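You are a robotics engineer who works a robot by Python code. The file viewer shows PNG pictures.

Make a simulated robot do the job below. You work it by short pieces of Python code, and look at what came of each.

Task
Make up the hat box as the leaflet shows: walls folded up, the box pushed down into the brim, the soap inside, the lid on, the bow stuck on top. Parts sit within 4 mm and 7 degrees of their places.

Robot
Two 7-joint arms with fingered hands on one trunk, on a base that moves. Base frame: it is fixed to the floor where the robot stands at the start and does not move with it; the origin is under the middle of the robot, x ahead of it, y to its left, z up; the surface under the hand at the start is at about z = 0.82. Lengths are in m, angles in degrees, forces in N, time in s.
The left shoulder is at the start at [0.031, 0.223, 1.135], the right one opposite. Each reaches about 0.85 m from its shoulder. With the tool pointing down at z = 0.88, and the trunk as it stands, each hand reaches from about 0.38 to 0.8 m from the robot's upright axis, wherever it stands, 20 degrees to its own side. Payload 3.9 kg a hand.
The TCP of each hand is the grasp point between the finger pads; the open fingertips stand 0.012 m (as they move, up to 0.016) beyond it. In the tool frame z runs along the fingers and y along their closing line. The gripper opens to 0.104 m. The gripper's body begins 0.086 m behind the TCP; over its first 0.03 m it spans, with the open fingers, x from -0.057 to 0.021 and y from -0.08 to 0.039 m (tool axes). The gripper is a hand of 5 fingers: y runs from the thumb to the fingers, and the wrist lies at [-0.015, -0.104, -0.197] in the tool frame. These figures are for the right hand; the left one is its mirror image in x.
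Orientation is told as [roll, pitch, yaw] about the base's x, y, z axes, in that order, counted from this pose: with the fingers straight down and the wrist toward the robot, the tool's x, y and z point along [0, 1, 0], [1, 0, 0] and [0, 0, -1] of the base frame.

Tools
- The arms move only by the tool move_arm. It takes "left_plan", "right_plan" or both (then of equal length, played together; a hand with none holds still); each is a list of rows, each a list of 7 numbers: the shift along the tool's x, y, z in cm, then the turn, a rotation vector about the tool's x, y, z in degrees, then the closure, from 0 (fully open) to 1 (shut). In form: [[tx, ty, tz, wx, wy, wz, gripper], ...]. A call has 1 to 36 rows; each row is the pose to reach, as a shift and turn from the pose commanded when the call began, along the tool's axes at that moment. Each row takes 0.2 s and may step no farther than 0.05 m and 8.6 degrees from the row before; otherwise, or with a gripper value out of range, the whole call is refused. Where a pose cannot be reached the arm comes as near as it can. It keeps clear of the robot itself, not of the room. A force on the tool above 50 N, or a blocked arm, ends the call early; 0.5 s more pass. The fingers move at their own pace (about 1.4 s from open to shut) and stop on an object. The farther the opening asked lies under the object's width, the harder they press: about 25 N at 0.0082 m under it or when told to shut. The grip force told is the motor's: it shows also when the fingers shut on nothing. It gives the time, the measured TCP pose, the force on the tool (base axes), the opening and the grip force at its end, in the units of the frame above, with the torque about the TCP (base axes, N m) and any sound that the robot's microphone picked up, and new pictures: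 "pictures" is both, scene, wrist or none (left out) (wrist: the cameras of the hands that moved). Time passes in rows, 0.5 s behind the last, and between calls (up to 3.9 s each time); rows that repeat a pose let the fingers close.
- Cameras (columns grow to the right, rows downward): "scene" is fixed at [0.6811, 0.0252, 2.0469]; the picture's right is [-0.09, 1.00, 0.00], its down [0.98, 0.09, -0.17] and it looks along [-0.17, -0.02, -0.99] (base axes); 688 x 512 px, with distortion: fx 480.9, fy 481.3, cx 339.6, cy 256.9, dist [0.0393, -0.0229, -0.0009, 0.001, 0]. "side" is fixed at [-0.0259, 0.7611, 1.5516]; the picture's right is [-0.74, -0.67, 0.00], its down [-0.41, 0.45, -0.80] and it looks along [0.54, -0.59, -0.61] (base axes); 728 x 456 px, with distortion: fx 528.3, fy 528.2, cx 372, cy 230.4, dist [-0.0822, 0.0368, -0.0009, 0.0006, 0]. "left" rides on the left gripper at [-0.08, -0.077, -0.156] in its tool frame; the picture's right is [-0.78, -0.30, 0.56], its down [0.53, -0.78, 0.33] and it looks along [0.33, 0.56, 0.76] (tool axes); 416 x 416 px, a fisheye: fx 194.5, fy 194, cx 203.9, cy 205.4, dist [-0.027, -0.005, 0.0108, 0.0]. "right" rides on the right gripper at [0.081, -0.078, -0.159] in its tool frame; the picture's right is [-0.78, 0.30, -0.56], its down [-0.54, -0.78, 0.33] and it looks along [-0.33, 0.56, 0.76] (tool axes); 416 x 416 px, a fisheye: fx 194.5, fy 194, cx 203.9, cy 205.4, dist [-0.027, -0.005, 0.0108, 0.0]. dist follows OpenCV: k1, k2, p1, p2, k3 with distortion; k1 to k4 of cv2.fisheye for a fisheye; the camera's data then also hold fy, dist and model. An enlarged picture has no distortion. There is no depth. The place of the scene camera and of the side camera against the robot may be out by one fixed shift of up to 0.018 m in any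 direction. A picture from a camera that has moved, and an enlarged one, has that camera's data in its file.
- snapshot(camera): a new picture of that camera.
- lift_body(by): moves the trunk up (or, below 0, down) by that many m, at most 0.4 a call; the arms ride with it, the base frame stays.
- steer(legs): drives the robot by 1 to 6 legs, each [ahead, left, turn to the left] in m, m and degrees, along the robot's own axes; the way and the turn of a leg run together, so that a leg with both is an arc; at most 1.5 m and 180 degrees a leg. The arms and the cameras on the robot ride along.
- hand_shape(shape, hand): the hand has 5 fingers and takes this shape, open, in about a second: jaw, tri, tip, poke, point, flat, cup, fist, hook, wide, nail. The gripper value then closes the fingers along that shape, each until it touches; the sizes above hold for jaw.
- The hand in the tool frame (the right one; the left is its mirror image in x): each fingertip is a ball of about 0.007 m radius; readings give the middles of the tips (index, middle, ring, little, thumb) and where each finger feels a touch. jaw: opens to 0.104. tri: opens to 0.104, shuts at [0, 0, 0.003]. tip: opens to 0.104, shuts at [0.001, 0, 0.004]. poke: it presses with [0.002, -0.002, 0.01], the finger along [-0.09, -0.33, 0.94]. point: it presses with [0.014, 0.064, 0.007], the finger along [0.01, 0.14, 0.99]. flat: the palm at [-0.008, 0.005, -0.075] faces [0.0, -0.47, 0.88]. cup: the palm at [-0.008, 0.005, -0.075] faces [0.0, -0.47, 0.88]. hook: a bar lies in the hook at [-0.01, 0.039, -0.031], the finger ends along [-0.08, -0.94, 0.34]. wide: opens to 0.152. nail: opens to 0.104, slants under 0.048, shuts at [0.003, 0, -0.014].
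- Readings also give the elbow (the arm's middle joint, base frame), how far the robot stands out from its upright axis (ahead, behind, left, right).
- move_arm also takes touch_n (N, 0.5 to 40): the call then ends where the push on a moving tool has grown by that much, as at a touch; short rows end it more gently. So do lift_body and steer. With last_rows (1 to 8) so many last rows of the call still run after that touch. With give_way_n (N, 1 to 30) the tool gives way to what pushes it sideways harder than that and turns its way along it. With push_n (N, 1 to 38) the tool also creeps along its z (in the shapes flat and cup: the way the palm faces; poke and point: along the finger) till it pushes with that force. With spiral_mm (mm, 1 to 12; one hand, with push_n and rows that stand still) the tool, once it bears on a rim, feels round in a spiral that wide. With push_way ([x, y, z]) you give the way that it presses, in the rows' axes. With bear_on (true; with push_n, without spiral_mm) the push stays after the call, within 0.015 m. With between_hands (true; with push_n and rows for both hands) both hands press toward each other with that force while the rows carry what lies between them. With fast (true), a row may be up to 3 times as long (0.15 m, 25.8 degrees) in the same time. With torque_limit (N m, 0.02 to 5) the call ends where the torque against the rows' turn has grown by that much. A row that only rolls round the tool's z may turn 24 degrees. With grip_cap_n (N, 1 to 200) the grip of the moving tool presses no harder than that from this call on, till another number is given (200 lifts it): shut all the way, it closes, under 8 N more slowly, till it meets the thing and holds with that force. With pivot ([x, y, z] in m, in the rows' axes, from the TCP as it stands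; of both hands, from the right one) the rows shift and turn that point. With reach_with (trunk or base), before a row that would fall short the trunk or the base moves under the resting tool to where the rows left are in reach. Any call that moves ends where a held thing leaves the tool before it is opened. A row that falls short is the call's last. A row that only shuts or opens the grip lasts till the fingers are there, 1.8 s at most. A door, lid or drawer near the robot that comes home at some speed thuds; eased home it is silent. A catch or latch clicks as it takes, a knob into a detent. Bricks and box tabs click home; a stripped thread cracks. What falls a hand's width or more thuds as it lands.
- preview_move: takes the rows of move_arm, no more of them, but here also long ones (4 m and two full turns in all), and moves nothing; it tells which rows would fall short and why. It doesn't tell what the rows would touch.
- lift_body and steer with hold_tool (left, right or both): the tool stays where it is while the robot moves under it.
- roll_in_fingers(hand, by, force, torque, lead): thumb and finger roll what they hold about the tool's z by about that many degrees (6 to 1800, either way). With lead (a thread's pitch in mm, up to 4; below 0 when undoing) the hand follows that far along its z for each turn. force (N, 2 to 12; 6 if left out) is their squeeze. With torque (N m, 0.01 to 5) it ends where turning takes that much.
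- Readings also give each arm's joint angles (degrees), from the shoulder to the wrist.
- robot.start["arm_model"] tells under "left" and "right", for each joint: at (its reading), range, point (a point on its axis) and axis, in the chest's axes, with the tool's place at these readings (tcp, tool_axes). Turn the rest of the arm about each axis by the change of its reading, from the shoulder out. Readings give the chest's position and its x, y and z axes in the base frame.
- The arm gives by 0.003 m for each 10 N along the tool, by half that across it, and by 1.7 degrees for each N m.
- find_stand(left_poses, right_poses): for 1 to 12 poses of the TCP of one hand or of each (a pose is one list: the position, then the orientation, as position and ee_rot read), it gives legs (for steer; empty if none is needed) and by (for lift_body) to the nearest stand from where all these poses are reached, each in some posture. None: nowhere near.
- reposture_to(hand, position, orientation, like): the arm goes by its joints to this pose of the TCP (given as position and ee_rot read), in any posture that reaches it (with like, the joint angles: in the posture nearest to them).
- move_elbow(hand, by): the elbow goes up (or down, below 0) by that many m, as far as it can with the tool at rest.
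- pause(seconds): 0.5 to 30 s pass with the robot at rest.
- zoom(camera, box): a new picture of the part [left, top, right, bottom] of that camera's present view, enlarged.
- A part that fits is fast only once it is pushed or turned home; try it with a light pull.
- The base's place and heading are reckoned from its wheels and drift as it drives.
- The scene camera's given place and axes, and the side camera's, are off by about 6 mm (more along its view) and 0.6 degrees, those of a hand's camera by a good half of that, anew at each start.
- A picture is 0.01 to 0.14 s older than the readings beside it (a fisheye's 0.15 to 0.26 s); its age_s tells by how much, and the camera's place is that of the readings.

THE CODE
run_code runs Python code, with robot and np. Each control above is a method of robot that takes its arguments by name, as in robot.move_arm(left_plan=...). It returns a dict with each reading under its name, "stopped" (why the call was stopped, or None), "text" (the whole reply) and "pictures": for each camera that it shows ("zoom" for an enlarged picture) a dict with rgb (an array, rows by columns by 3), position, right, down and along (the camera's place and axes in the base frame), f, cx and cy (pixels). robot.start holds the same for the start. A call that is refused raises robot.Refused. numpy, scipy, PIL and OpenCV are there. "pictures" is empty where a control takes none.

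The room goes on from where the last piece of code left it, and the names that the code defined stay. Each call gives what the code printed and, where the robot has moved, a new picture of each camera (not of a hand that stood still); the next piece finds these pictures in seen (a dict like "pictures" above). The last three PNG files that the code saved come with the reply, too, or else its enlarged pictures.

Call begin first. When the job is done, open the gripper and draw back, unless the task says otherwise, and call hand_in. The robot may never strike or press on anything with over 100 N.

Request:
begin()

```text
The code runs in /workdir/runs/start0.
t: 0.0
left_position: [0.533, 0.3235, 1.1137]
left_ee_rot: [-0.1, 0.1, 0.0]
left_ft_force: [0.0, 0.1, 0.0]
left_ft_torque: [0.03, 0.03, -0.01]
left_grip_width: 0.1035
left_finger_force: 0.1
left_shape: jaw
left_fingertips: [[-0.0053, 0.0579, 0.0032], [0.0108, 0.0588, 0.0039], [0.0279, 0.06, -0.0002], [0.0419, 0.0575, -0.0188], [0.0003, -0.0589, 0.0016]]
left_joint angles: [87.8, 54.2, -47.1, 96.8, 67.0, -97.7, 31.8]
left_elbow: [0.2335, 0.4774, 1.1272]
right_position: [0.5313, -0.12, 1.1123]
right_ee_rot: [0.0, 0.1, 0.0]
right_ft_force: [-0.4, 0.4, -0.1]
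right_ft_torque: [-0.02, 0.02, 0.01]
right_grip_width: 0.1036
right_finger_force: 0.0
right_shape: jaw
right_fingertips: [[0.0057, 0.0579, 0.0024], [-0.0118, 0.0596, 0.004], [-0.028, 0.0594, 0.0008], [-0.043, 0.0568, -0.0192], [0.0007, -0.0591, 0.0015]]
right_joint angles: [94.7, 29.8, -57.6, 98.7, -119.9, 105.0, -124.1]
right_elbow: [0.3228, -0.3717, 1.1501]
trunk travel left (down, up): [-0.252, 0.139]
robot x, y, heading: [-0.002, -0.0014, 0.0]
stands out: [0.609, 0.392, 0.56, 0.447]
chest position: [-0.008, 0.0024, 1.1375]
chest axes: [[0.9973, -0.0001, -0.073], [0.0, 1.0, -0.0009], [0.073, 0.0009, 0.9973]]
at 0 s; pictures: scene, right, left, side
```

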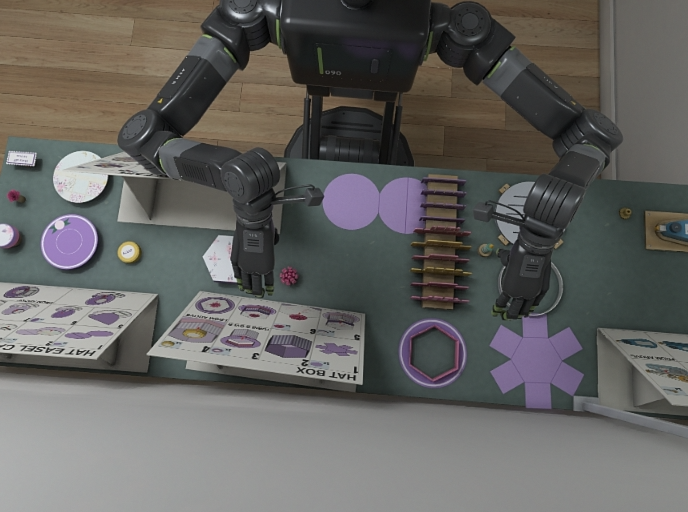

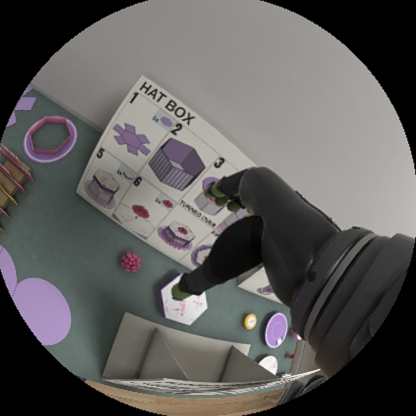

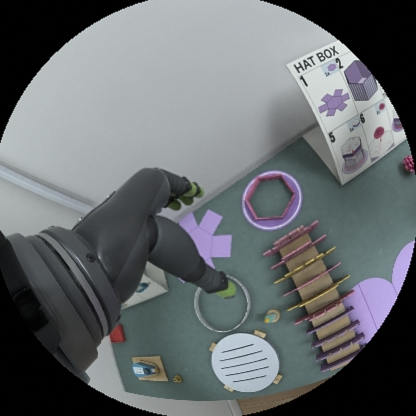

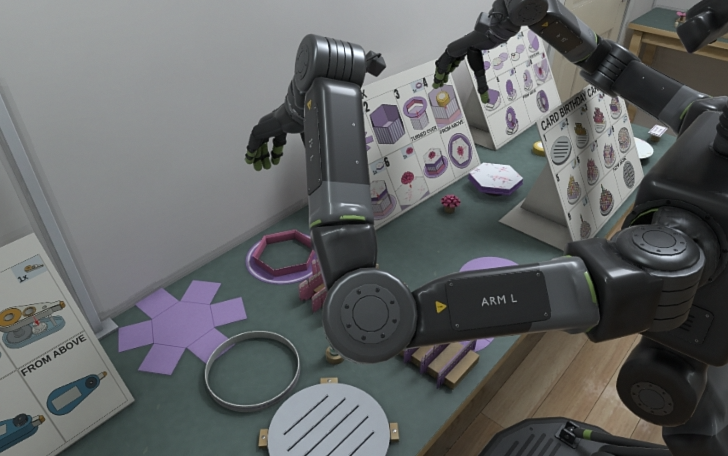

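```python
from PIL import Image
import numpy as np, cv2
print(robot.start.keys())
print(robot.start['arm_model'])
def Z(cam,box,name=None,rot=0):
    r=robot.zoom(camera=cam,box=box)
    p=r['pictures']['zoom']
    im=Image.fromarray(p['rgb'])
    if rot: im=im.rotate(rot,expand=True)
    if name: im.save(name)
    return p
p=Z('scene',[140,270,380,400],'a.png',180)
print({k:v for k,v in p.items() if k!='rgb'},p['rgb'].shape)
Z('right',[70,65,260,290],'b.png')
Z('side',[350,50,530,230],'c.png')
```

```text
dict_keys(['stopped', 'text', 't', 'left_position', 'left_ee_rot', 'left_ft_force', 'left_ft_torque', 'left_grip_width', 'left_finger_force', 'left_shape', 'left_fingertips', 'left_joint angles', 'left_elbow', 'right_position', 'right_ee_rot', 'right_ft_force', 'right_ft_torque', 'right_grip_width', 'right_finger_force', 'right_shape', 'right_fingertips', 'right_joint angles', 'right_elbow', 'trunk travel left (down, up)', 'robot x, y, heading', 'stands out', 'chest position', 'chest axes', 'pictures', 'arm_model'])
{'left': {'at': [87.78, 54.22, -47.05, 96.81, 66.96, -97.74, 31.76], 'range': [[-66.0, 170.0], [-23.0, 147.0], [-147.0, 147.0], [2.0, 144.0], [-164.0, 164.0], [-115.0, 115.0], [-172.0, 172.0]], 'point': [[0.0379, 0.1526, 0.0007], [0.0379, 0.2221, 0.0007], [0.0953, 0.3018, -0.0013], [0.2417, 0.4793, 0.0071], [0.3075, 0.4439, 0.0717], [0.4195, 0.3366, 0.2067], [0.4558, 0.3366, 0.1653]], 'axis': [[0.0001, -1.0, -0.0009], [0.0369, -0.0009, 0.9993], [-0.5843, -0.8113, 0.0209], [0.5253, -0.3977, -0.7522], [-0.5449, 0.5217, -0.6564], [-0.3957, -0.8502, -0.3472], [-0.6591, -0.0004, 0.7521]], 'slides': [False, False, False, False, False, False, False], 'tcp': [0.5382, 0.3217, 0.0177], 'tool_axes': [[-0.0001, 1.0, 0.0004], [0.9973, 0.0001, 0.0737], [0.0737, 0.0004,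 -0.9973]]}, 'right': {'at': [94.68, 29.78, -57.57, 98.73, -119.87, 105.0, -124.14], 'range': [[-66.0, 170.0], [-23.0, 147.0], [-147.0, 147.0], [2.0, 144.0], [-164.0, 164.0], [-115.0, 115.0], [-172.0, 172.0]], 'point': [[0.0379, -0.1545, 0.0004], [0.0379, -0.224, 0.0003], [0.1229, -0.2729, 0.0074], [0.3287, -0.3721, 0.0353], [0.3699, -0.3024, 0.0919], [0.4187, -0.1381, 0.2055], [0.455, -0.1381, 0.1641]], 'axis': [[0.0001, -1.0, -0.0009], [0.0834, 0.0009, -0.9965], [0.8649, -0.4967, 0.0719], [-0.3358, -0.4662, 0.8185], [0.2374, 0.799, 0.5525], [-0.6232, 0.5615, -0.5444], [0.6584, 0.001, -0.7527]], 'slides': [False, False, False, False, False, False, False], 'tcp': [0.5373, -0.1229, 0.0164], 'tool_axes': [[-0.0003, 1.0, 0.001], [0.9973, 0.0003, 0.0728], [0.0728, 0.001, -0.9973]]}}
{'position': array([0.6811, 0.0252, 2.0469]), 'right': array([-0.0919,  0.9958,  0.    ]), 'down': array([ 0.9812,  0.0905, -0.1707]), 'along': array([-0.17  , -0.0157, -0.9853]), 'f': 1384.4, 'cx': 571.7, 'cy': 30.6, 'age_s': 0.114} (510, 688, 3)
at 0 s; pictures: a.png, b.png, c.png
```

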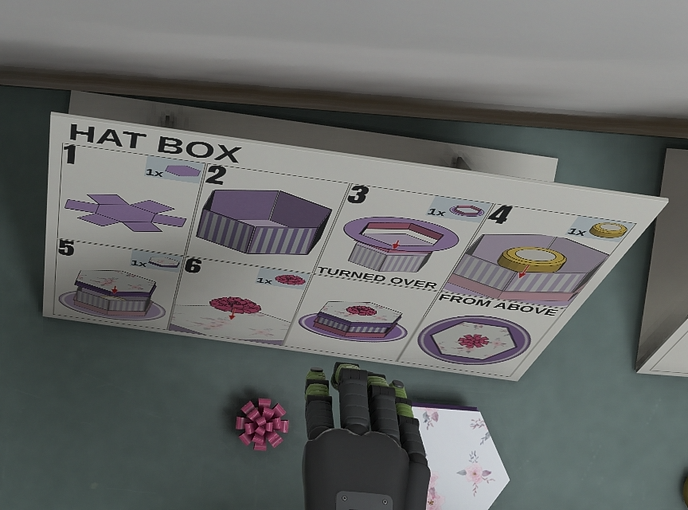

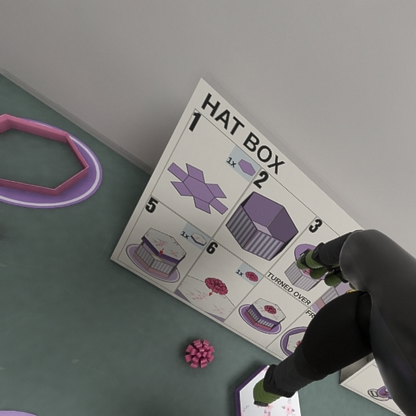

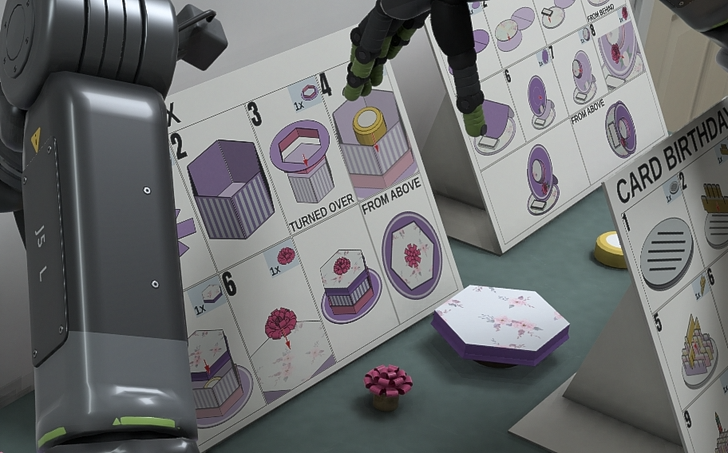

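```python
Z('scene',[255,300,370,390],'a.png',180)
Z('scene',[150,285,265,375],'b.png',180)
Z('side',[385,70,475,200],'c.png')
```

```text
at 0 s; pictures: a.png, b.png, c.png
```

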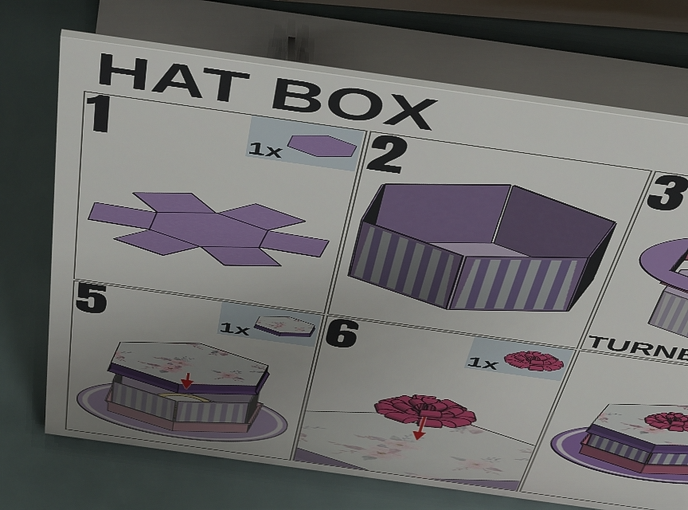

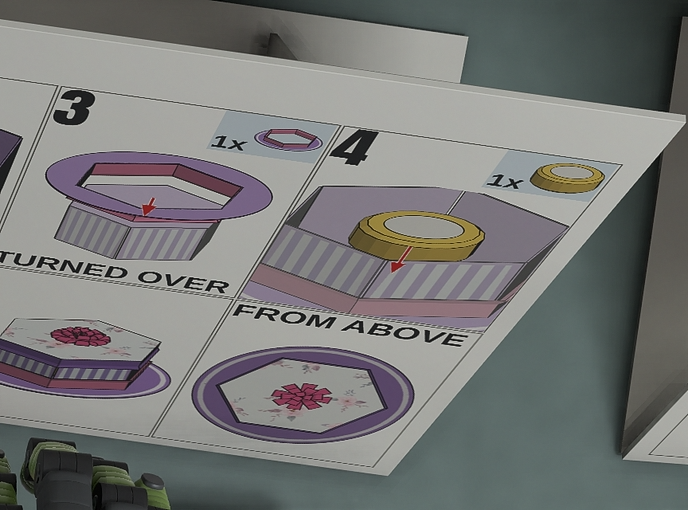

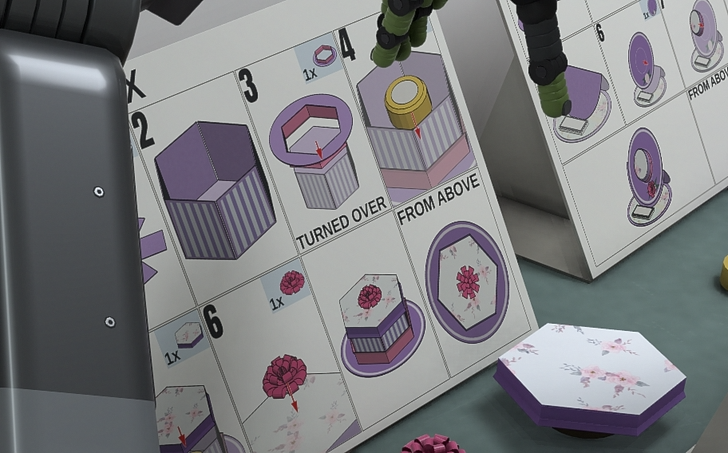

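```python
Z('scene',[385,290,600,420],'a.png',180)
Z('side',[100,210,340,420],'b.png')
Z('left',[150,150,330,340],'c.png')
```

```text
at 0 s; pictures: a.png, b.png, c.png
```

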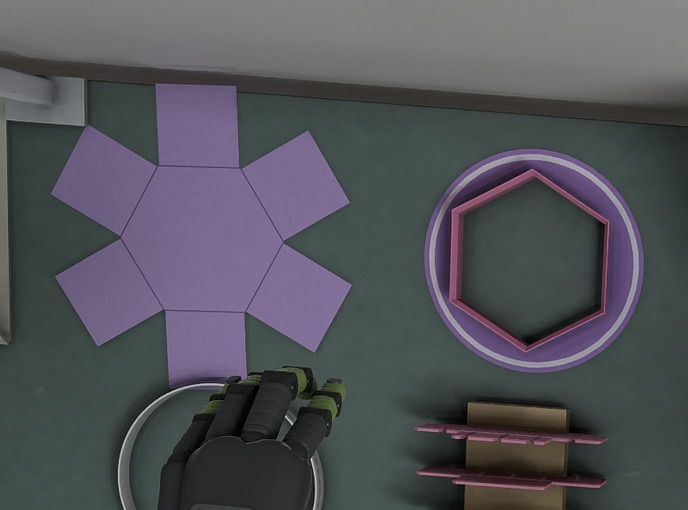

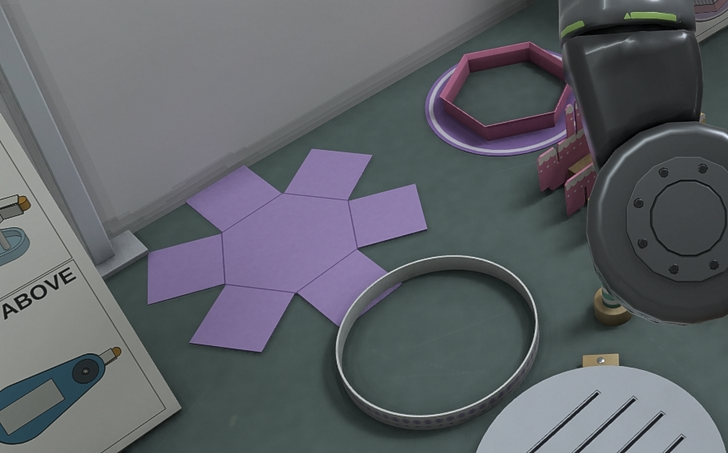

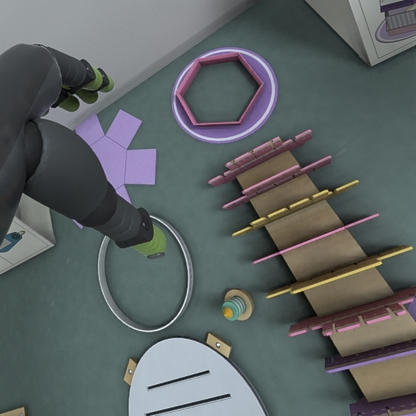

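```python
from scipy.spatial.transform import Rotation as Rot
def ray(p,u,v):
    d=np.array(p['along'])+np.array(p['right'])*(u-p['cx'])/p['f']+np.array(p['down'])*(v-p['cy'])/p['f']
    return np.array(p['position']),d/np.linalg.norm(d)
def onz(p,u,v,z):
    o,d=ray(p,u,v); return o+d*(z-o[2])/d[2]
def proj(p,X):
    X=np.asarray(X,float)-np.array(p['position'])
    a=X@np.array(p['along'])
    return np.stack([p['cx']+p['f']*(X@np.array(p['right']))/a,p['cy']+p['f']*(X@np.array(p['down']))/a],-1)
def tri(*obs):
    A=np.zeros((3,3));b=np.zeros(3);rs=[]
    for p,u,v in obs:
        o,d=ray(p,u,v);M=np.eye(3)-np.outer(d,d);A+=M;b+=M@o;rs.append((o,M))
    X=np.linalg.solve(A,b)
    return X,[float(np.linalg.norm(M@(X-o))) for o,M in rs]
np.set_printoptions(precision=4,suppress=True,linewidth=150)
sc1=Z('scene',[480,305,595,415],'a.png')
sd1=Z('side',[110,270,260,385],'b.png')
sd2=Z('side',[235,215,335,295],'c.png')
print(robot.start['pictures']['left'].keys())
```

```text
dict_keys(['position', 'right', 'down', 'along', 'f', 'cx', 'cy', 'fy', 'dist', 'model', 'age_s', 'rgb'])
at 0 s; pictures: a.png, b.png, c.png
```

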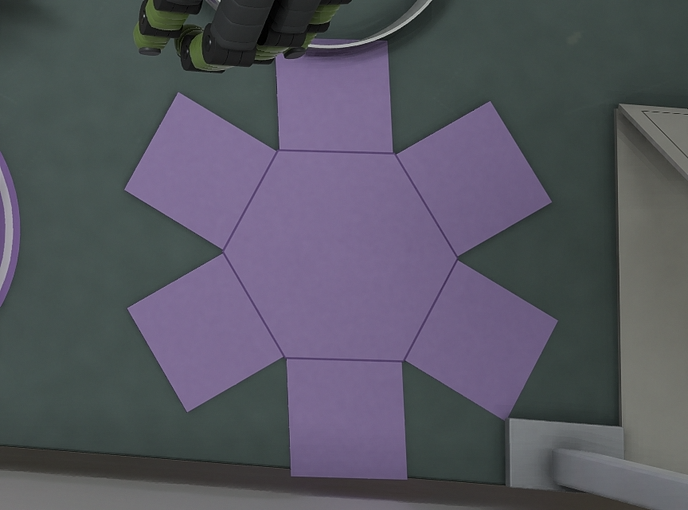

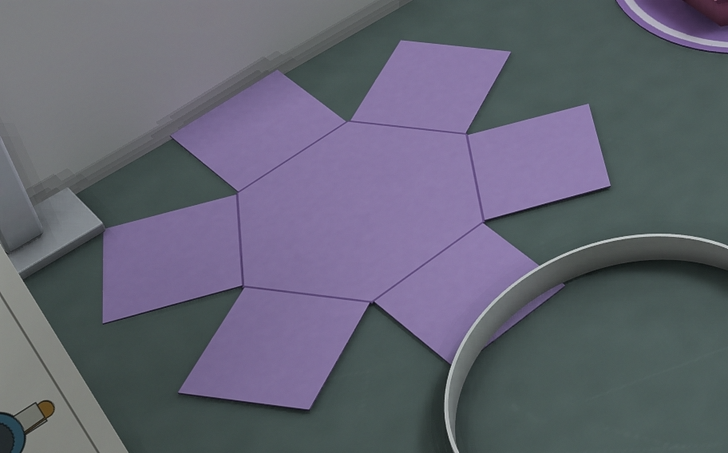

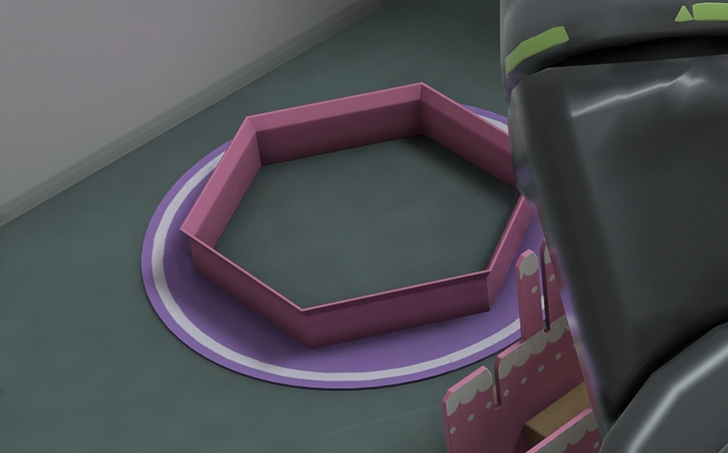

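```python
pairs={'hexNR':((277,150),(484,220)),'hexNL':((396,153),(372,301)),'hexL':((458,258),(243,286)),'hexFL':((404,361),(238,193)),'hexFR':((286,357),(349,121)),'hexR':((223,251),(467,133)),
'fNR1':((178,93),(610,186)),'fNR2':((124,189),(589,104)),'fFR1':((128,308),(510,52)),'fFR2':((188,411),(401,41)),'fF1':((291,476),(279,70)),'fF2':((407,479),(172,136)),'fFL1':((557,321),(103,323)),'fNL1':((551,202),(179,392)),'fNL2':((491,101),(310,409))}
for k,(a,b) in pairs.items():
    X,e=tri((sc1,*a),(sd1,*b)); print(k,X,np.round(e,4),onz(sc1,*a,0.82))
Z('side',[195,320,305,420],'a.png')
Z('side',[200,325,250,365],'b.png')
Z('left',[180,260,270,345],'c.png')
```

```text
hexNR [0.6298 0.4736 0.8314] [0.0022 0.0022] [0.6306 0.4797 0.82  ]
hexNL [0.6255 0.5367 0.8318] [0.0024 0.0024] [0.6263 0.5437 0.82  ]
hexL [0.6778 0.5712 0.8307] [0.002 0.002] [0.6789 0.5778 0.82  ]
hexFL [0.7335 0.5434 0.8304] [0.0023 0.0023] [0.7352 0.55   0.82  ]
hexFR [0.7369 0.4812 0.8308] [0.0025 0.0025] [0.7389 0.4875 0.82  ]
hexR [0.6852 0.4463 0.8315] [0.0025 0.0025] [0.6868 0.4524 0.82  ]
fNR1 [0.6041 0.4198 0.8308] [0.0026 0.0026] [0.605  0.4254 0.82  ]
fNR2 [0.6575 0.3928 0.831 ] [0.0026 0.0026] [0.6589 0.3983 0.82  ]
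fFR1 [0.7193 0.3973 0.8312] [0.0025 0.0025] [0.7212 0.4028 0.82  ]
fFR2 [0.7692 0.4308 0.8308] [0.0025 0.0025] [0.7715 0.4365 0.82  ]
fF1 [0.7972 0.4854 0.8304] [0.0026 0.0026] [0.7997 0.4917 0.82  ]
fF2 [0.7933 0.546  0.8303] [0.0024 0.0024] [0.7956 0.5527 0.82  ]
fFL1 [0.7059 0.6245 0.8295] [0.0018 0.0018] [0.707  0.6308 0.82  ]
fNL1 [0.644  0.6204 0.8303] [0.0019 0.0019] [0.6447 0.6272 0.82  ]
fNL2 [0.5932 0.5872 0.8312] [0.0024 0.0024] [0.5937 0.5945 0.82  ]
at 0 s; pictures: a.png, b.png, c.png
```

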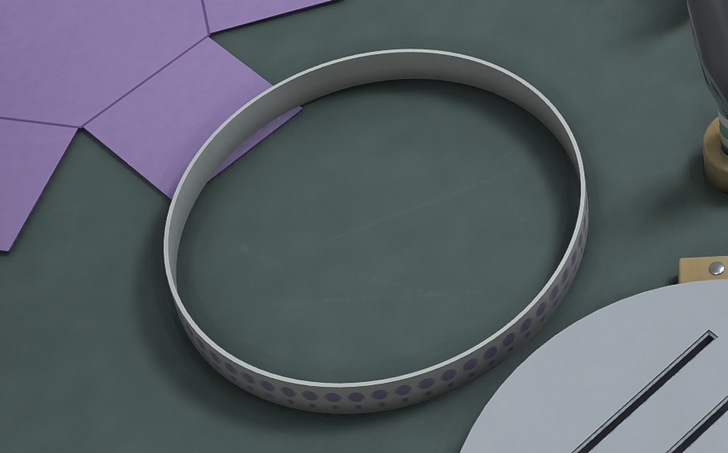

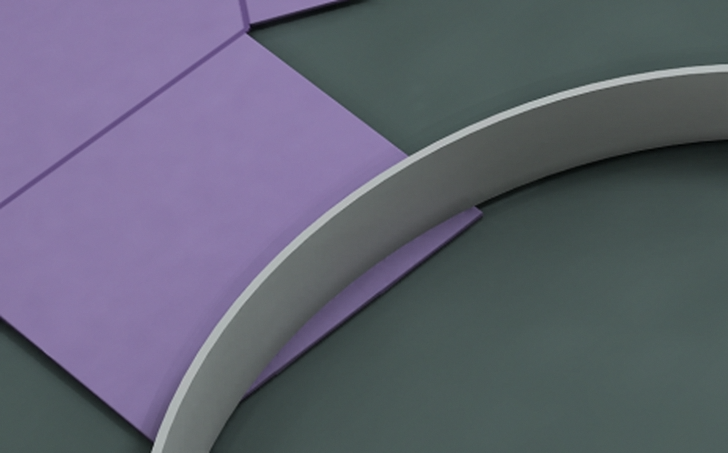

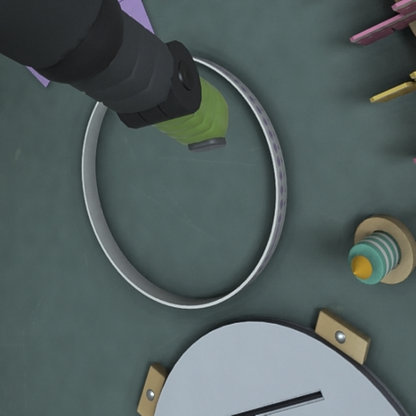

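```python
R0=np.array([[0,1,0],[1,0,0],[0,0,-1]],float).T
def RM(rpy): return Rot.from_euler('xyz',rpy,degrees=True).as_matrix()@R0
def RPY(R): return Rot.from_matrix(R@R0.T).as_euler('xyz',degrees=True)
S={'last':robot.start,'grip':{'left':0.,'right':0.}}
def upd(r):
    if 'left_position' in r: S['last']=r
    return r
def pose(h):
    r=S['last']; return np.array(r[h+'_position']),RM(r[h+'_ee_rot'])
def tips(h):
    p,R=pose(h); return p+np.array(S['last'][h+'_fingertips'])@R.T
def show(r,h):
    print(h,'t',r['t'],'p',r[h+'_position'],'rot',r[h+'_ee_rot'],'F',r[h+'_ft_force'],'T',r[h+'_ft_torque'],'w',r[h+'_grip_width'],'gf',r[h+'_finger_force'],'| stop:',r['stopped'])
    for k in r:
        if ('touch' in k and k.startswith(h)) or 'sound' in k or 'mean' in k: print('   ',k,r[k])
def rows_for(h,wps,step=0.03,rstep=7,base=None):
    """wps: list of (pos,R or rpy or None,grip or None[,nrows])"""
    p0,Rb=base if base is not None else pose(h)
    rows=[];pp,Rp,gp=p0,Rb,S['grip'][h]
    for w in wps:
        p=pp if w[0] is None else np.array(w[0],float)
        R=Rp if w[1] is None else (RM(w[1]) if np.ndim(w[1])==1 else np.array(w[1]))
        g=gp if w[2] is None else w[2]
        rv=Rot.from_matrix(Rp.T@R).as_rotvec()
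        n=max(1,int(np.ceil(np.linalg.norm(p-pp)/step-1e-6)),int(np.ceil(np.degrees(np.linalg.norm(rv))/rstep-1e-6)))
        if len(w)>3: n=max(n,w[3])
        for i in range(1,n+1):
            s=i/n; pi=pp+(p-pp)*s; Ri=Rp@Rot.from_rotvec(rv*s).as_matrix()
            rows.append([*(Rb.T@(pi-p0)*100),*Rot.from_matrix(Rb.T@Ri).as_rotvec(degrees=True),float(gp+(g-gp)*s)])
        pp,Rp,gp=p,R,g
    return [[float(x) for x in r] for r in rows]
def mv(h,wps,step=0.03,rstep=7,quiet=False,**kw):
    rows=rows_for(h,wps,step,rstep)
    assert len(rows)<=36,len(rows)
    r=upd(robot.move_arm(**{h+'_plan':rows},**kw))
    S['grip'][h]=rows[-1][6]
    if not quiet: show(r,h)
    return r
def pv(h,wps,step=0.05,rstep=8.5):
    rows=rows_for(h,wps,step,rstep)
    r=robot.preview_move(**{h+'_plan':rows}); print(r['text']); return r
r=upd(robot.hand_shape(shape='nail',hand='left'))
print(r['text'])
r=mv('left',[(None,None,0.6,6)])
print(r['text'])
Z('left',[130,150,290,320],'a.png')
Z('side',[225,100,315,185],'b.png')
```

```text
t: 0.9
left_position: [0.5332, 0.3234, 1.1132]
left_ee_rot: [-0.1, 0.1, 0.0]
left_ft_force: [-0.5, -0.4, 0.1]
left_ft_torque: [0.0, 0.02, -0.01]
left_grip_width: 0.1035
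left_finger_force: 0.0
left_shape: nail
left_fingertips: [[0.0002, 0.0579, 0.0027], [0.0093, -0.0037, -0.0423], [0.0246, -0.0086, -0.0512], [0.0363, -0.0092, -0.0558], [0.0003, -0.0589, 0.0016]]
left_joint angles: [87.7, 54.2, -47.1, 96.8, 67.0, -97.7, 31.8]
left_elbow: [0.2335, 0.4774, 1.1272]
right_position: [0.5315, -0.1201, 1.1123]
right_ee_rot: [-0.1, 0.2, 0.0]
right_ft_force: [-0.1, 0.4, -1.0]
right_ft_torque: [0.08, 0.0, 0.0]
right_grip_width: 0.1036
right_finger_force: 0.0
right_shape: jaw
right_fingertips: [[0.0057, 0.0579, 0.0024], [-0.0118, 0.0596, 0.004], [-0.028, 0.0594, 0.0008], [-0.043, 0.0568, -0.0192], [0.0007, -0.0591, 0.0015]]
right_joint angles: [94.7, 29.7, -57.6, 98.6, -119.9, 105.0, -124.2]
right_elbow: [0.3228, -0.3717, 1.1501]
trunk travel left (down, up): [-0.252, 0.139]
robot x, y, heading: [-0.002, -0.0014, 0.0]
stands out: [0.608, 0.392, 0.56, 0.447]
chest position: [-0.0081, 0.0024, 1.1375]
chest axes: [[0.9973, -0.0001, -0.0729], [0.0, 1.0, -0.0009], [0.0729, 0.0009, 0.9973]]
left t 5.3 p [0.5307, 0.3217, 1.1137] rot [-0.1, 0.1, 0.0] F [0.5, -0.4, -0.2] T [-0.01, -0.02, 0.0] w 0.0433 gf 0.0 | stop: None
    left_mean force [0.0, 0.08, 0.09]
    right_mean force [-0.15, 0.07, -0.05]
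t: 5.3
left_position: [0.5307, 0.3217, 1.1137]
left_ee_rot: [-0.1, 0.1, 0.0]
left_ft_force: [0.5, -0.4, -0.2]
left_mean force: [0.0, 0.08, 0.09]
left_ft_torque: [-0.01, -0.02, 0.0]
left_grip_width: 0.0433
left_finger_force: 0.0
left_shape: nail
left_fingertips: [[-0.0008, 0.0277, -0.0147], [0.009, -0.0038, -0.0468], [0.0251, -0.0068, -0.055], [0.0365, -0.0081, -0.0624], [-0.0016, -0.0286, -0.0147]]
left_joint angles: [87.9, 54.2, -47.0, 97.0, 67.1, -98.0, 32.0]
left_elbow: [0.2367, 0.4806, 1.1278]
right_position: [0.5316, -0.1202, 1.1122]
right_ee_rot: [-0.1, 0.2, 0.0]
right_ft_force: [-0.7, 0.7, -0.8]
right_mean force: [-0.15, 0.07, -0.05]
right_ft_torque: [-0.01, 0.03, -0.02]
right_grip_width: 0.1036
right_finger_force: 0.2
right_shape: jaw
right_fingertips: [[0.0057, 0.0579, 0.0024], [-0.0118, 0.0596, 0.004], [-0.028, 0.0594, 0.0008], [-0.043, 0.0568, -0.0192], [0.0007, -0.0591, 0.0015]]
right_joint angles: [94.7, 29.7, -57.6, 98.6, -119.9, 105.0, -124.2]
right_elbow: [0.3228, -0.3717, 1.1501]
left joints allow a turn about the tool's z of: [100.0, -130.0]
trunk travel left (down, up): [-0.252, 0.139]
robot x, y, heading: [-0.002, -0.0014, 0.0]
stands out: [0.608, 0.392, 0.56, 0.447]
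chest position: [-0.0081, 0.0024, 1.1375]
chest axes: [[0.9973, -0.0001, -0.0729], [0.0, 1.0, -0.0009], [0.0729, 0.0009, 0.9973]]
at 5 s; pictures: scene, left, side, a.png, b.png
```

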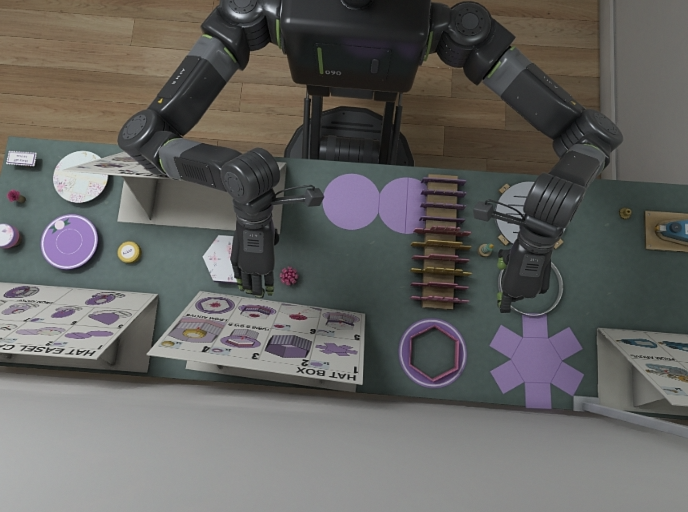

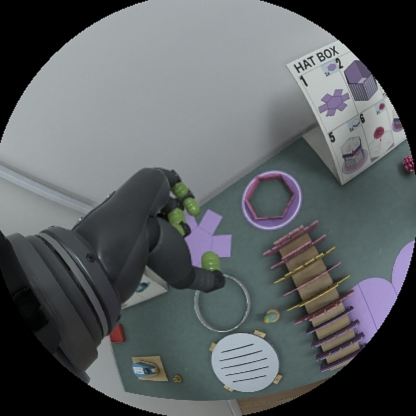

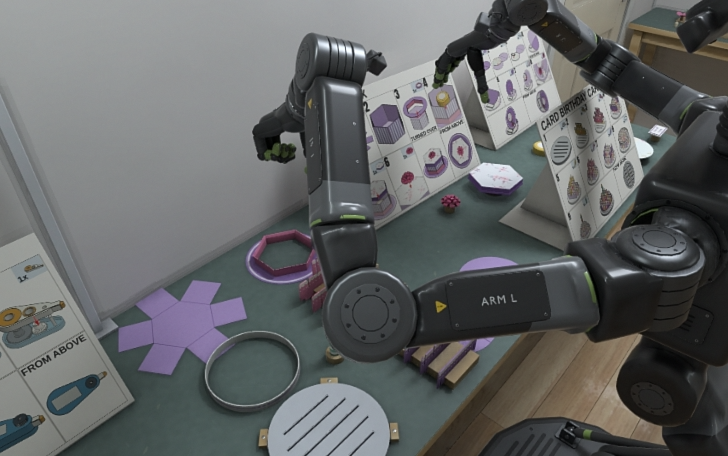

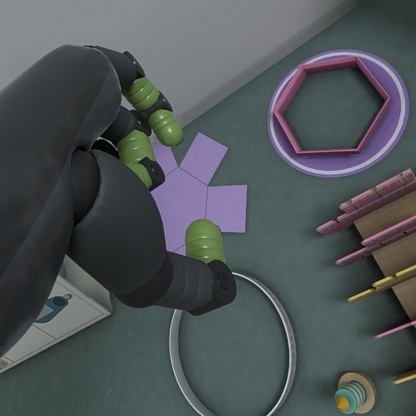

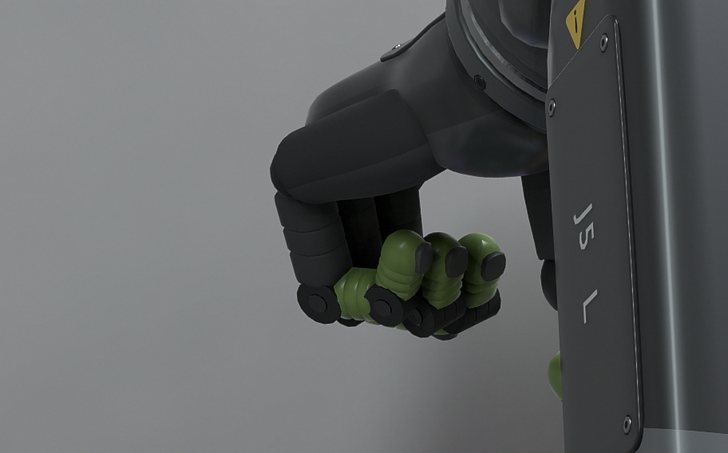

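```python
sc2=Z('scene',[60,130,330,330],'a.png')
sd3=Z('side',[425,70,675,265],'b.png')
rt1=Z('right',[80,230,320,410],'c.png')
```

```text
at 5 s; pictures: a.png, b.png, c.png
```

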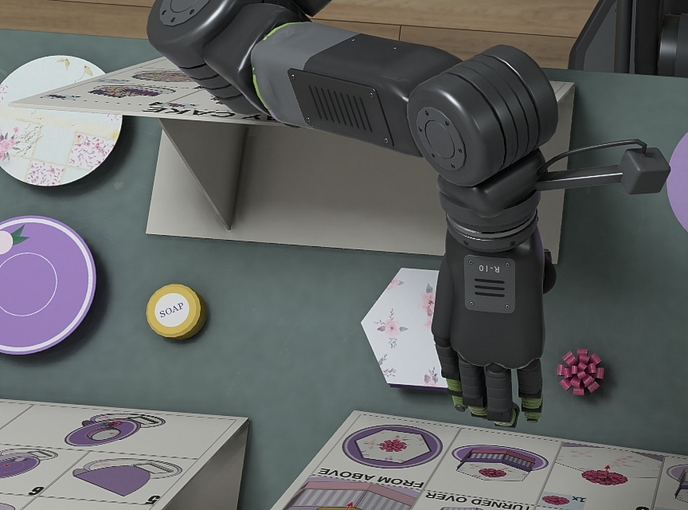

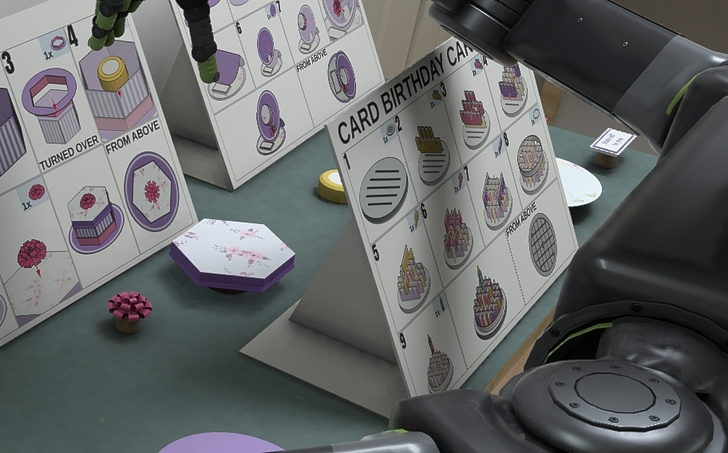

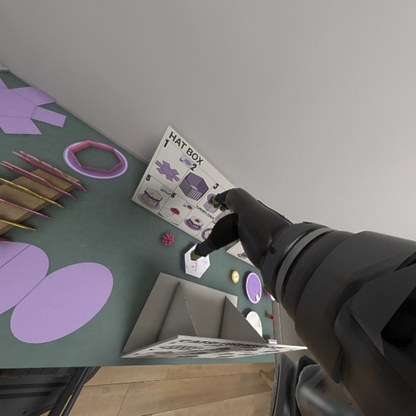

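```python
print('cake leaflet top L',tri((rt1,167,335),(sd3,326,124)))
print('cake leaflet top R',tri((rt1,307,347),(sc2,10,106)))
print('cake base far L',tri((rt1,160,273),(sd3,239,351),(sc2,557,264)))
print('bow',tri((rt1,167,238),(sd3,129,301),(sc2,581,371)))
print('soap',tri((sd3,336,177),(sc2,172,310)))
st=robot.start['pictures']
scf=Z('scene',[130,270,400,410]); sdf=Z('side',[340,20,560,240]); rtf=Z('right',[60,60,280,290])
print('hat leaflet top L',tri((scf,*proj(scf,onz(st['scene'],363,384,1.0))),(rt1,168,124)))
Image.fromarray(scf['rgb']).save('a.png');Image.fromarray(sdf['rgb']).save('b.png')
Z('scene',[560,300,688,450],'c.png')
```

```text
cake leaflet top L (array([ 0.3747, -0.1334,  1.1009]), [0.011319364900792146, 0.011319364900792162])
cake leaflet top R (array([ 0.3834, -0.5812,  1.0807]), [0.0033115308459063407, 0.003311530845906344])
cake base far L (array([ 0.4188, -0.1529,  0.8346]), [0.005887356624920441, 0.003975195826536563, 0.0071384364311229305])
bow (array([ 0.5286, -0.1115,  0.8653]), [0.00794854472734694, 0.004394972972478198, 0.007629327123211515])
soap (array([ 0.5102, -0.5247,  0.8543]), [0.001152474762886763, 0.0011524747628865633])
hat leaflet top L (array([0.7604, 0.0806, 1.0746]), [0.0020863140692898414, 0.0020863140692898175])
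at 5 s; pictures: a.png, b.png, c.png
```

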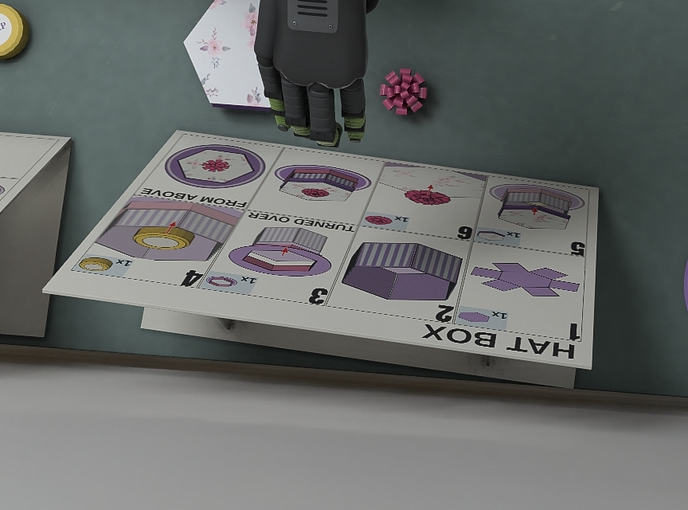

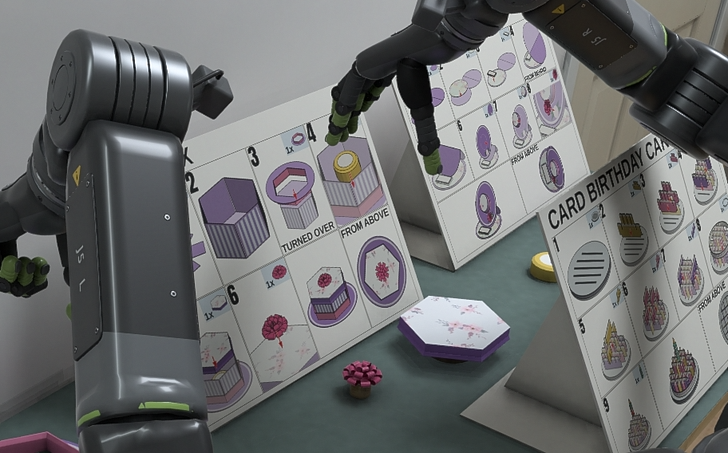

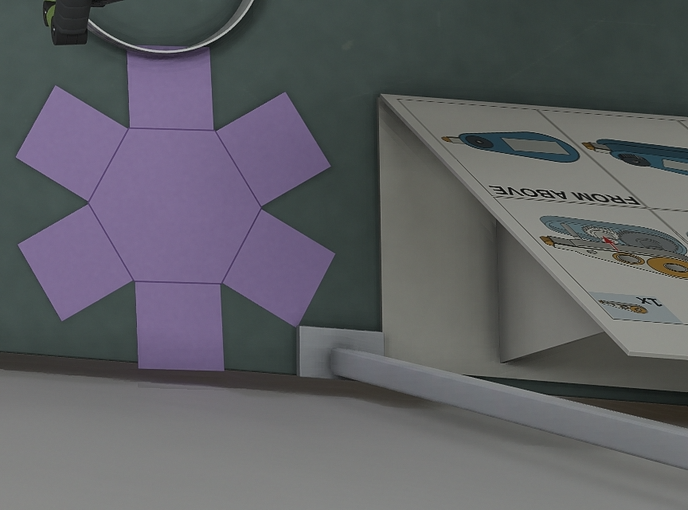

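```python
r=upd(robot.lift_body(by=0.06)); show(r,'left'); show(r,'right'); print(r['right_elbow'])
r=upd(robot.steer(legs=[[0,0.38,0]])); print(r['text'])
```

```text
left t 6.6 p [0.5318, 0.3225, 1.1728] rot [0.0, -0.2, 0.1] F [-0.1, 0.0, -0.6] T [-0.03, 0.02, -0.01] w 0.0433 gf 0.0 | stop: None
right t 6.6 p [0.5322, -0.1224, 1.1709] rot [-0.2, -0.1, 0.1] F [0.6, 0.3, -0.3] T [-0.01, 0.01, 0.01] w 0.1036 gf 0.1 | stop: None
[0.2999, -0.3841, 1.2495]
t: 9.7
left_position: [0.5316, 0.7037, 1.1743]
left_ee_rot: [-0.1, -0.1, 0.0]
left_ft_force: [0.0, 0.1, 1.0]
left_ft_torque: [-0.02, -0.03, 0.02]
left_grip_width: 0.0433
left_finger_force: 0.1
left_shape: nail
left_fingertips: [[-0.0008, 0.0277, -0.0147], [0.009, -0.0038, -0.0468], [0.0251, -0.0068, -0.055], [0.0365, -0.0081, -0.0624], [-0.0016, -0.0286, -0.0147]]
left_joint angles: [77.0, 46.4, -32.9, 94.3, 57.4, -104.7, 26.4]
left_elbow: [0.2466, 0.8352, 1.1571]
right_position: [0.5295, 0.2594, 1.1731]
right_ee_rot: [-0.2, -0.2, -0.2]
right_ft_force: [-0.4, 0.5, -0.9]
right_ft_torque: [0.0, 0.0, 0.02]
right_grip_width: 0.1036
right_finger_force: 0.0
right_shape: jaw
right_fingertips: [[0.0057, 0.0579, 0.0024], [-0.0118, 0.0596, 0.004], [-0.028, 0.0594, 0.0008], [-0.043, 0.0568, -0.0192], [0.0007, -0.0591, 0.0015]]
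right_joint angles: [100.9, 32.8, -71.3, 96.1, -112.7, 95.0, -121.6]
right_elbow: [0.2945, -0.0049, 1.2517]
trunk travel left (down, up): [-0.312, 0.079]
robot x, y, heading: [-0.002, 0.3828, -0.0]
stands out: [0.608, 0.359, 0.534, 0.457]
chest position: [-0.0222, 0.3832, 1.1981]
chest axes: [[0.9997, -0.0022, -0.026], [0.0022, 1.0, -0.0014], [0.026, 0.0014, 0.9997]]
at 10 s; pictures: scene, right, left, side
```

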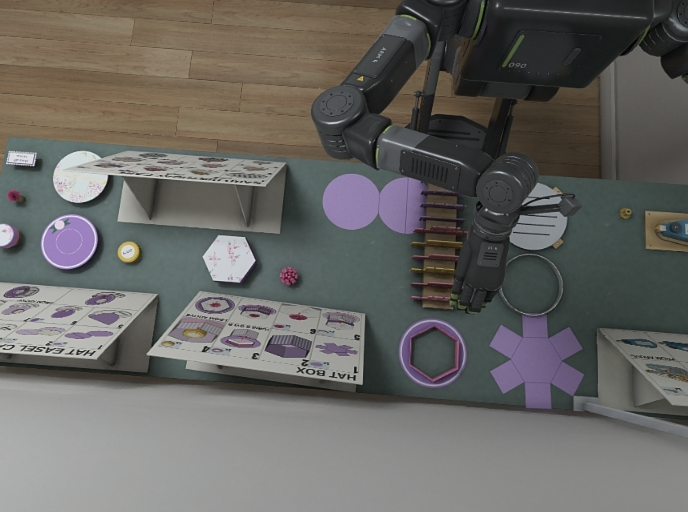

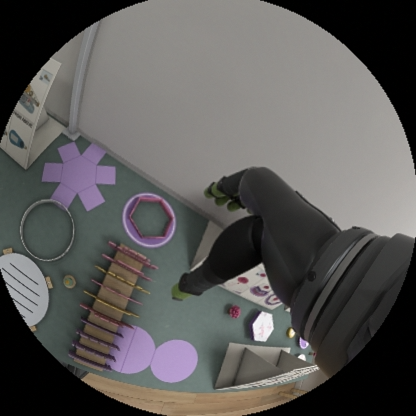

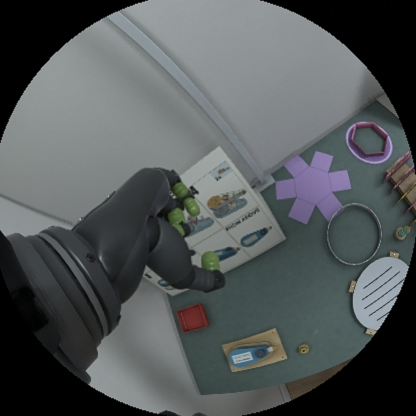

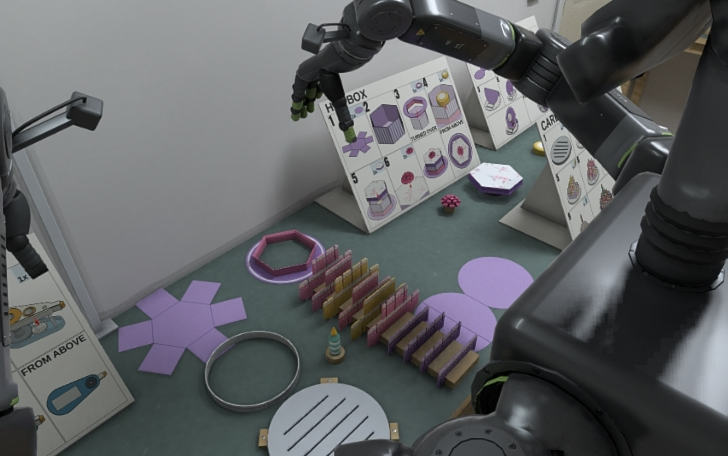

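```python
lf1=Z('left',[265,135,365,235],'a.png')
rt2=Z('right',[30,128,130,228],'b.png')
sc3=Z('scene',[390,310,480,395],'c.png')
```

```text
at 10 s; pictures: a.png, b.png, c.png
```

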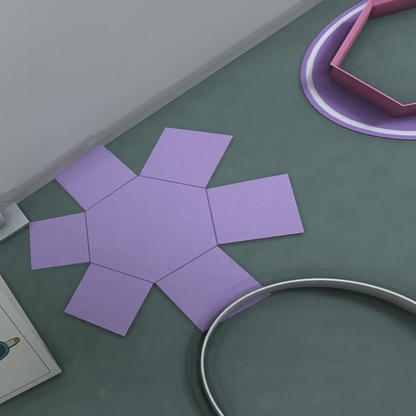

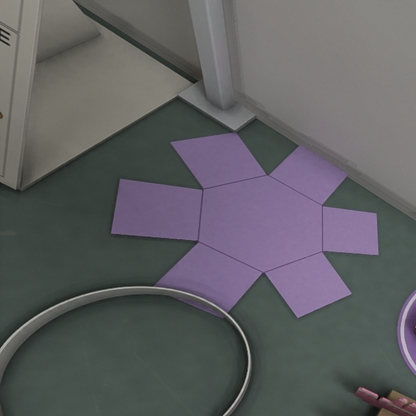

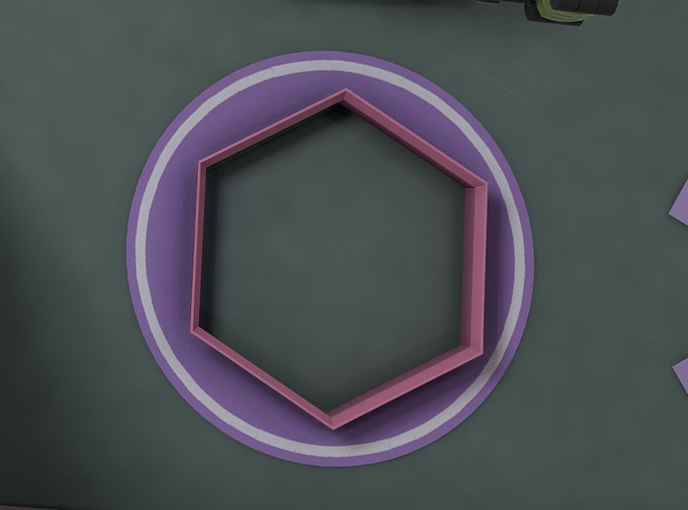

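```python
P={'hexNR':((217,245),(264,272)),'hexNL':((154,283),(199,241)),'hexL':((90,262),(203,188)),'hexFL':((85,211),(268,175)),'hexFR':((139,175),(322,205)),'hexR':((206,188),(323,251)),
'fNR1':((304,232),(298,318)),'fNR2':((288,174),(352,293)),'fFR1':((233,136),(378,255)),'fFR2':((165,127),(377,213)),'fF1':((104,145),(347,175)),'fF2':((54,177),(299,146)),'fFL1':((31,270),(171,142)),'fNL1':((65,312),(120,179)),'fNL2':((124,336),(111,233))}
for k,(a,b) in P.items():
    X,e=tri((lf1,*a),(rt2,*b)); print(k,X,np.round(e,4))
pv('left',[([0.52,0.66,0.83],None,None)])
```

```text
hexNR [0.6254 0.4772 0.8096] [0.001 0.001]
hexNL [0.6217 0.5394 0.8097] [0.0012 0.0012]
hexL [0.6732 0.5737 0.8122] [0.0011 0.0011]
hexFL [0.7293 0.5453 0.8097] [0.0013 0.0013]
hexFR [0.7314 0.4829 0.8121] [0.0006 0.0006]
hexR [0.681  0.4485 0.8097] [0.0007 0.0007]
fNR1 [0.5988 0.4222 0.8091] [0.0012 0.0012]
fNR2 [0.6529 0.3952 0.8094] [0.0002 0.0002]
fFR1 [0.7143 0.399  0.8095] [0.0006 0.0006]
fFR2 [0.7662 0.4319 0.8088] [0.0005 0.0005]
fF1 [0.7873 0.4868 0.813 ] [0.0004 0.0004]
fF2 [0.7874 0.5477 0.8111] [0.0024 0.0024]
fFL1 [0.7023 0.6276 0.8081] [0.0013 0.0013]
fNL1 [0.6385 0.623  0.8116] [0.0015 0.0015]
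fNL2 [0.5888 0.5905 0.8114] [0.0016 0.0016]
every row is in reach
left fingertips at the last pose, as now bent (base frame): [[0.547, 0.658, 0.844], [0.515, 0.668, 0.877], [0.512, 0.684, 0.885], [0.511, 0.696, 0.892], [0.49, 0.658, 0.845]]
at 10 s; pictures: scene, side
```

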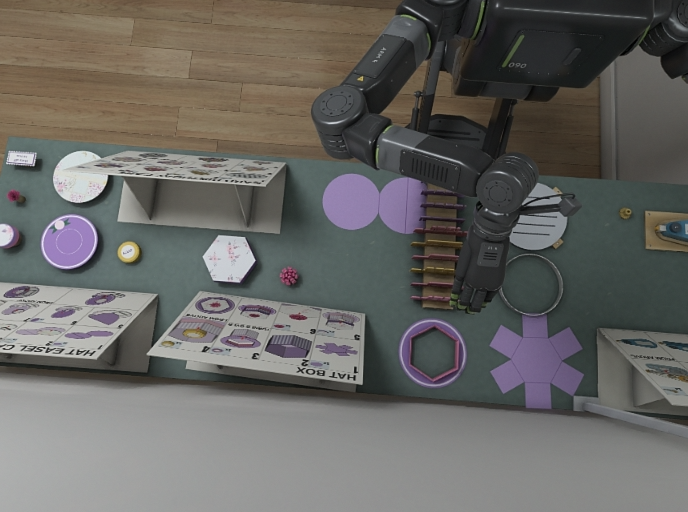

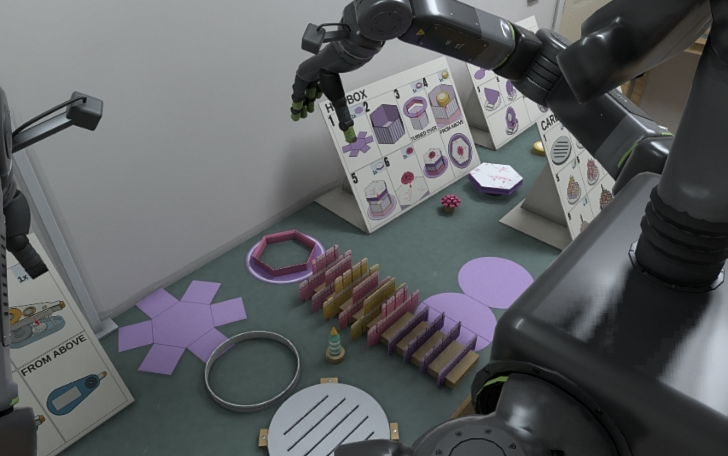

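```python
r=mv('left',[([0.52,0.66,1.0],[0,0,0],None),([0.52,0.66,0.85],None,None)])
print(r['left_elbow'],r['left_joint angles'])
r=mv('left',[([0.52,0.66,0.79],None,None)],step=0.003,touch_n=2)
print(r['text']); print(tips('left'))
Z('left',[150,160,270,300],'a.png')
```

```text
left t 12.6 p [0.5172, 0.6593, 0.8507] rot [-0.1, 0.0, -0.1] F [-0.2, -0.3, 0.2] T [0.02, 0.0, -0.01] w 0.0433 gf 0.1 | stop: None
[0.1565, 0.8393, 1.0162] [35.8, 48.0, -41.0, 102.0, 34.9, -68.1, 39.0]
left t 16.0 p [0.5201, 0.6589, 0.8133] rot [-0.1, -0.1, -0.1] F [-0.5, 0.0, 2.1] T [-0.01, -0.06, -0.03] w 0.0417 gf 0.1 | stop: stopped in row 15 (left hand): the force on the tool changed by as much as was asked; the commanded pose now lies on the row's line, as far along as the tool got
    left_touch [[-0.0057, 0.0257, -0.0064], None, None, None, None]
t: 16.0
left_position: [0.5201, 0.6589, 0.8133]
left_ee_rot: [-0.1, -0.1, -0.1]
left_ft_force: [-0.5, 0.0, 2.1]
left_ft_torque: [-0.01, -0.06, -0.03]
left_grip_width: 0.0417
left_finger_force: 0.1
left_shape: nail
left_fingertips: [[-0.0029, 0.0287, -0.0142], [0.009, -0.0038, -0.0468], [0.0251, -0.0068, -0.055], [0.0365, -0.0081, -0.0624], [-0.0016, -0.0286, -0.0147]]
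left_touch: [[-0.0057, 0.0257, -0.0064], -, -, -, -]
left_joint angles: [33.4, 46.0, -42.0, 97.7, 32.0, -63.3, 38.6]
left_elbow: [0.156, 0.8297, 1.0049]
right_position: [0.5301, 0.2584, 1.1736]
right_ee_rot: [-0.1, -0.2, -0.2]
right_ft_force: [-0.1, 0.7, 0.1]
right_ft_torque: [-0.01, -0.01, 0.03]
right_grip_width: 0.1036
right_finger_force: 0.1
right_shape: jaw
right_fingertips: [[0.0057, 0.0579, 0.0024], [-0.0118, 0.0596, 0.004], [-0.028, 0.0594, 0.0008], [-0.043, 0.0568, -0.0192], [0.0007, -0.0591, 0.0015]]
right_joint angles: [101.0, 32.7, -71.3, 96.0, -112.7, 95.0, -121.7]
right_elbow: [0.2945, -0.0049, 1.2517]
left joints allow a turn about the tool's z of: [140.0, -170.0]
trunk travel left (down, up): [-0.312, 0.08]
robot x, y, heading: [-0.002, 0.3827, -0.0]
stands out: [0.608, 0.36, 0.53, 0.458]
chest position: [-0.0231, 0.3819, 1.1983]
chest axes: [[0.9997, -0.0023, -0.0257], [0.0023, 1.0, -0.0005], [0.0257, 0.0004, 0.9997]]
stopped in row 15 (left hand): the force on the tool changed by as much as was asked; the commanded pose now lies on the row's line, as far along as the tool got
[[0.5488 0.656  0.8276]
 [0.5162 0.668  0.8601]
 [0.5132 0.6841 0.8682]
 [0.512  0.6955 0.8756]
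 [0.4915 0.6574 0.828 ]]
at 16 s; pictures: scene, left, side, a.png
```

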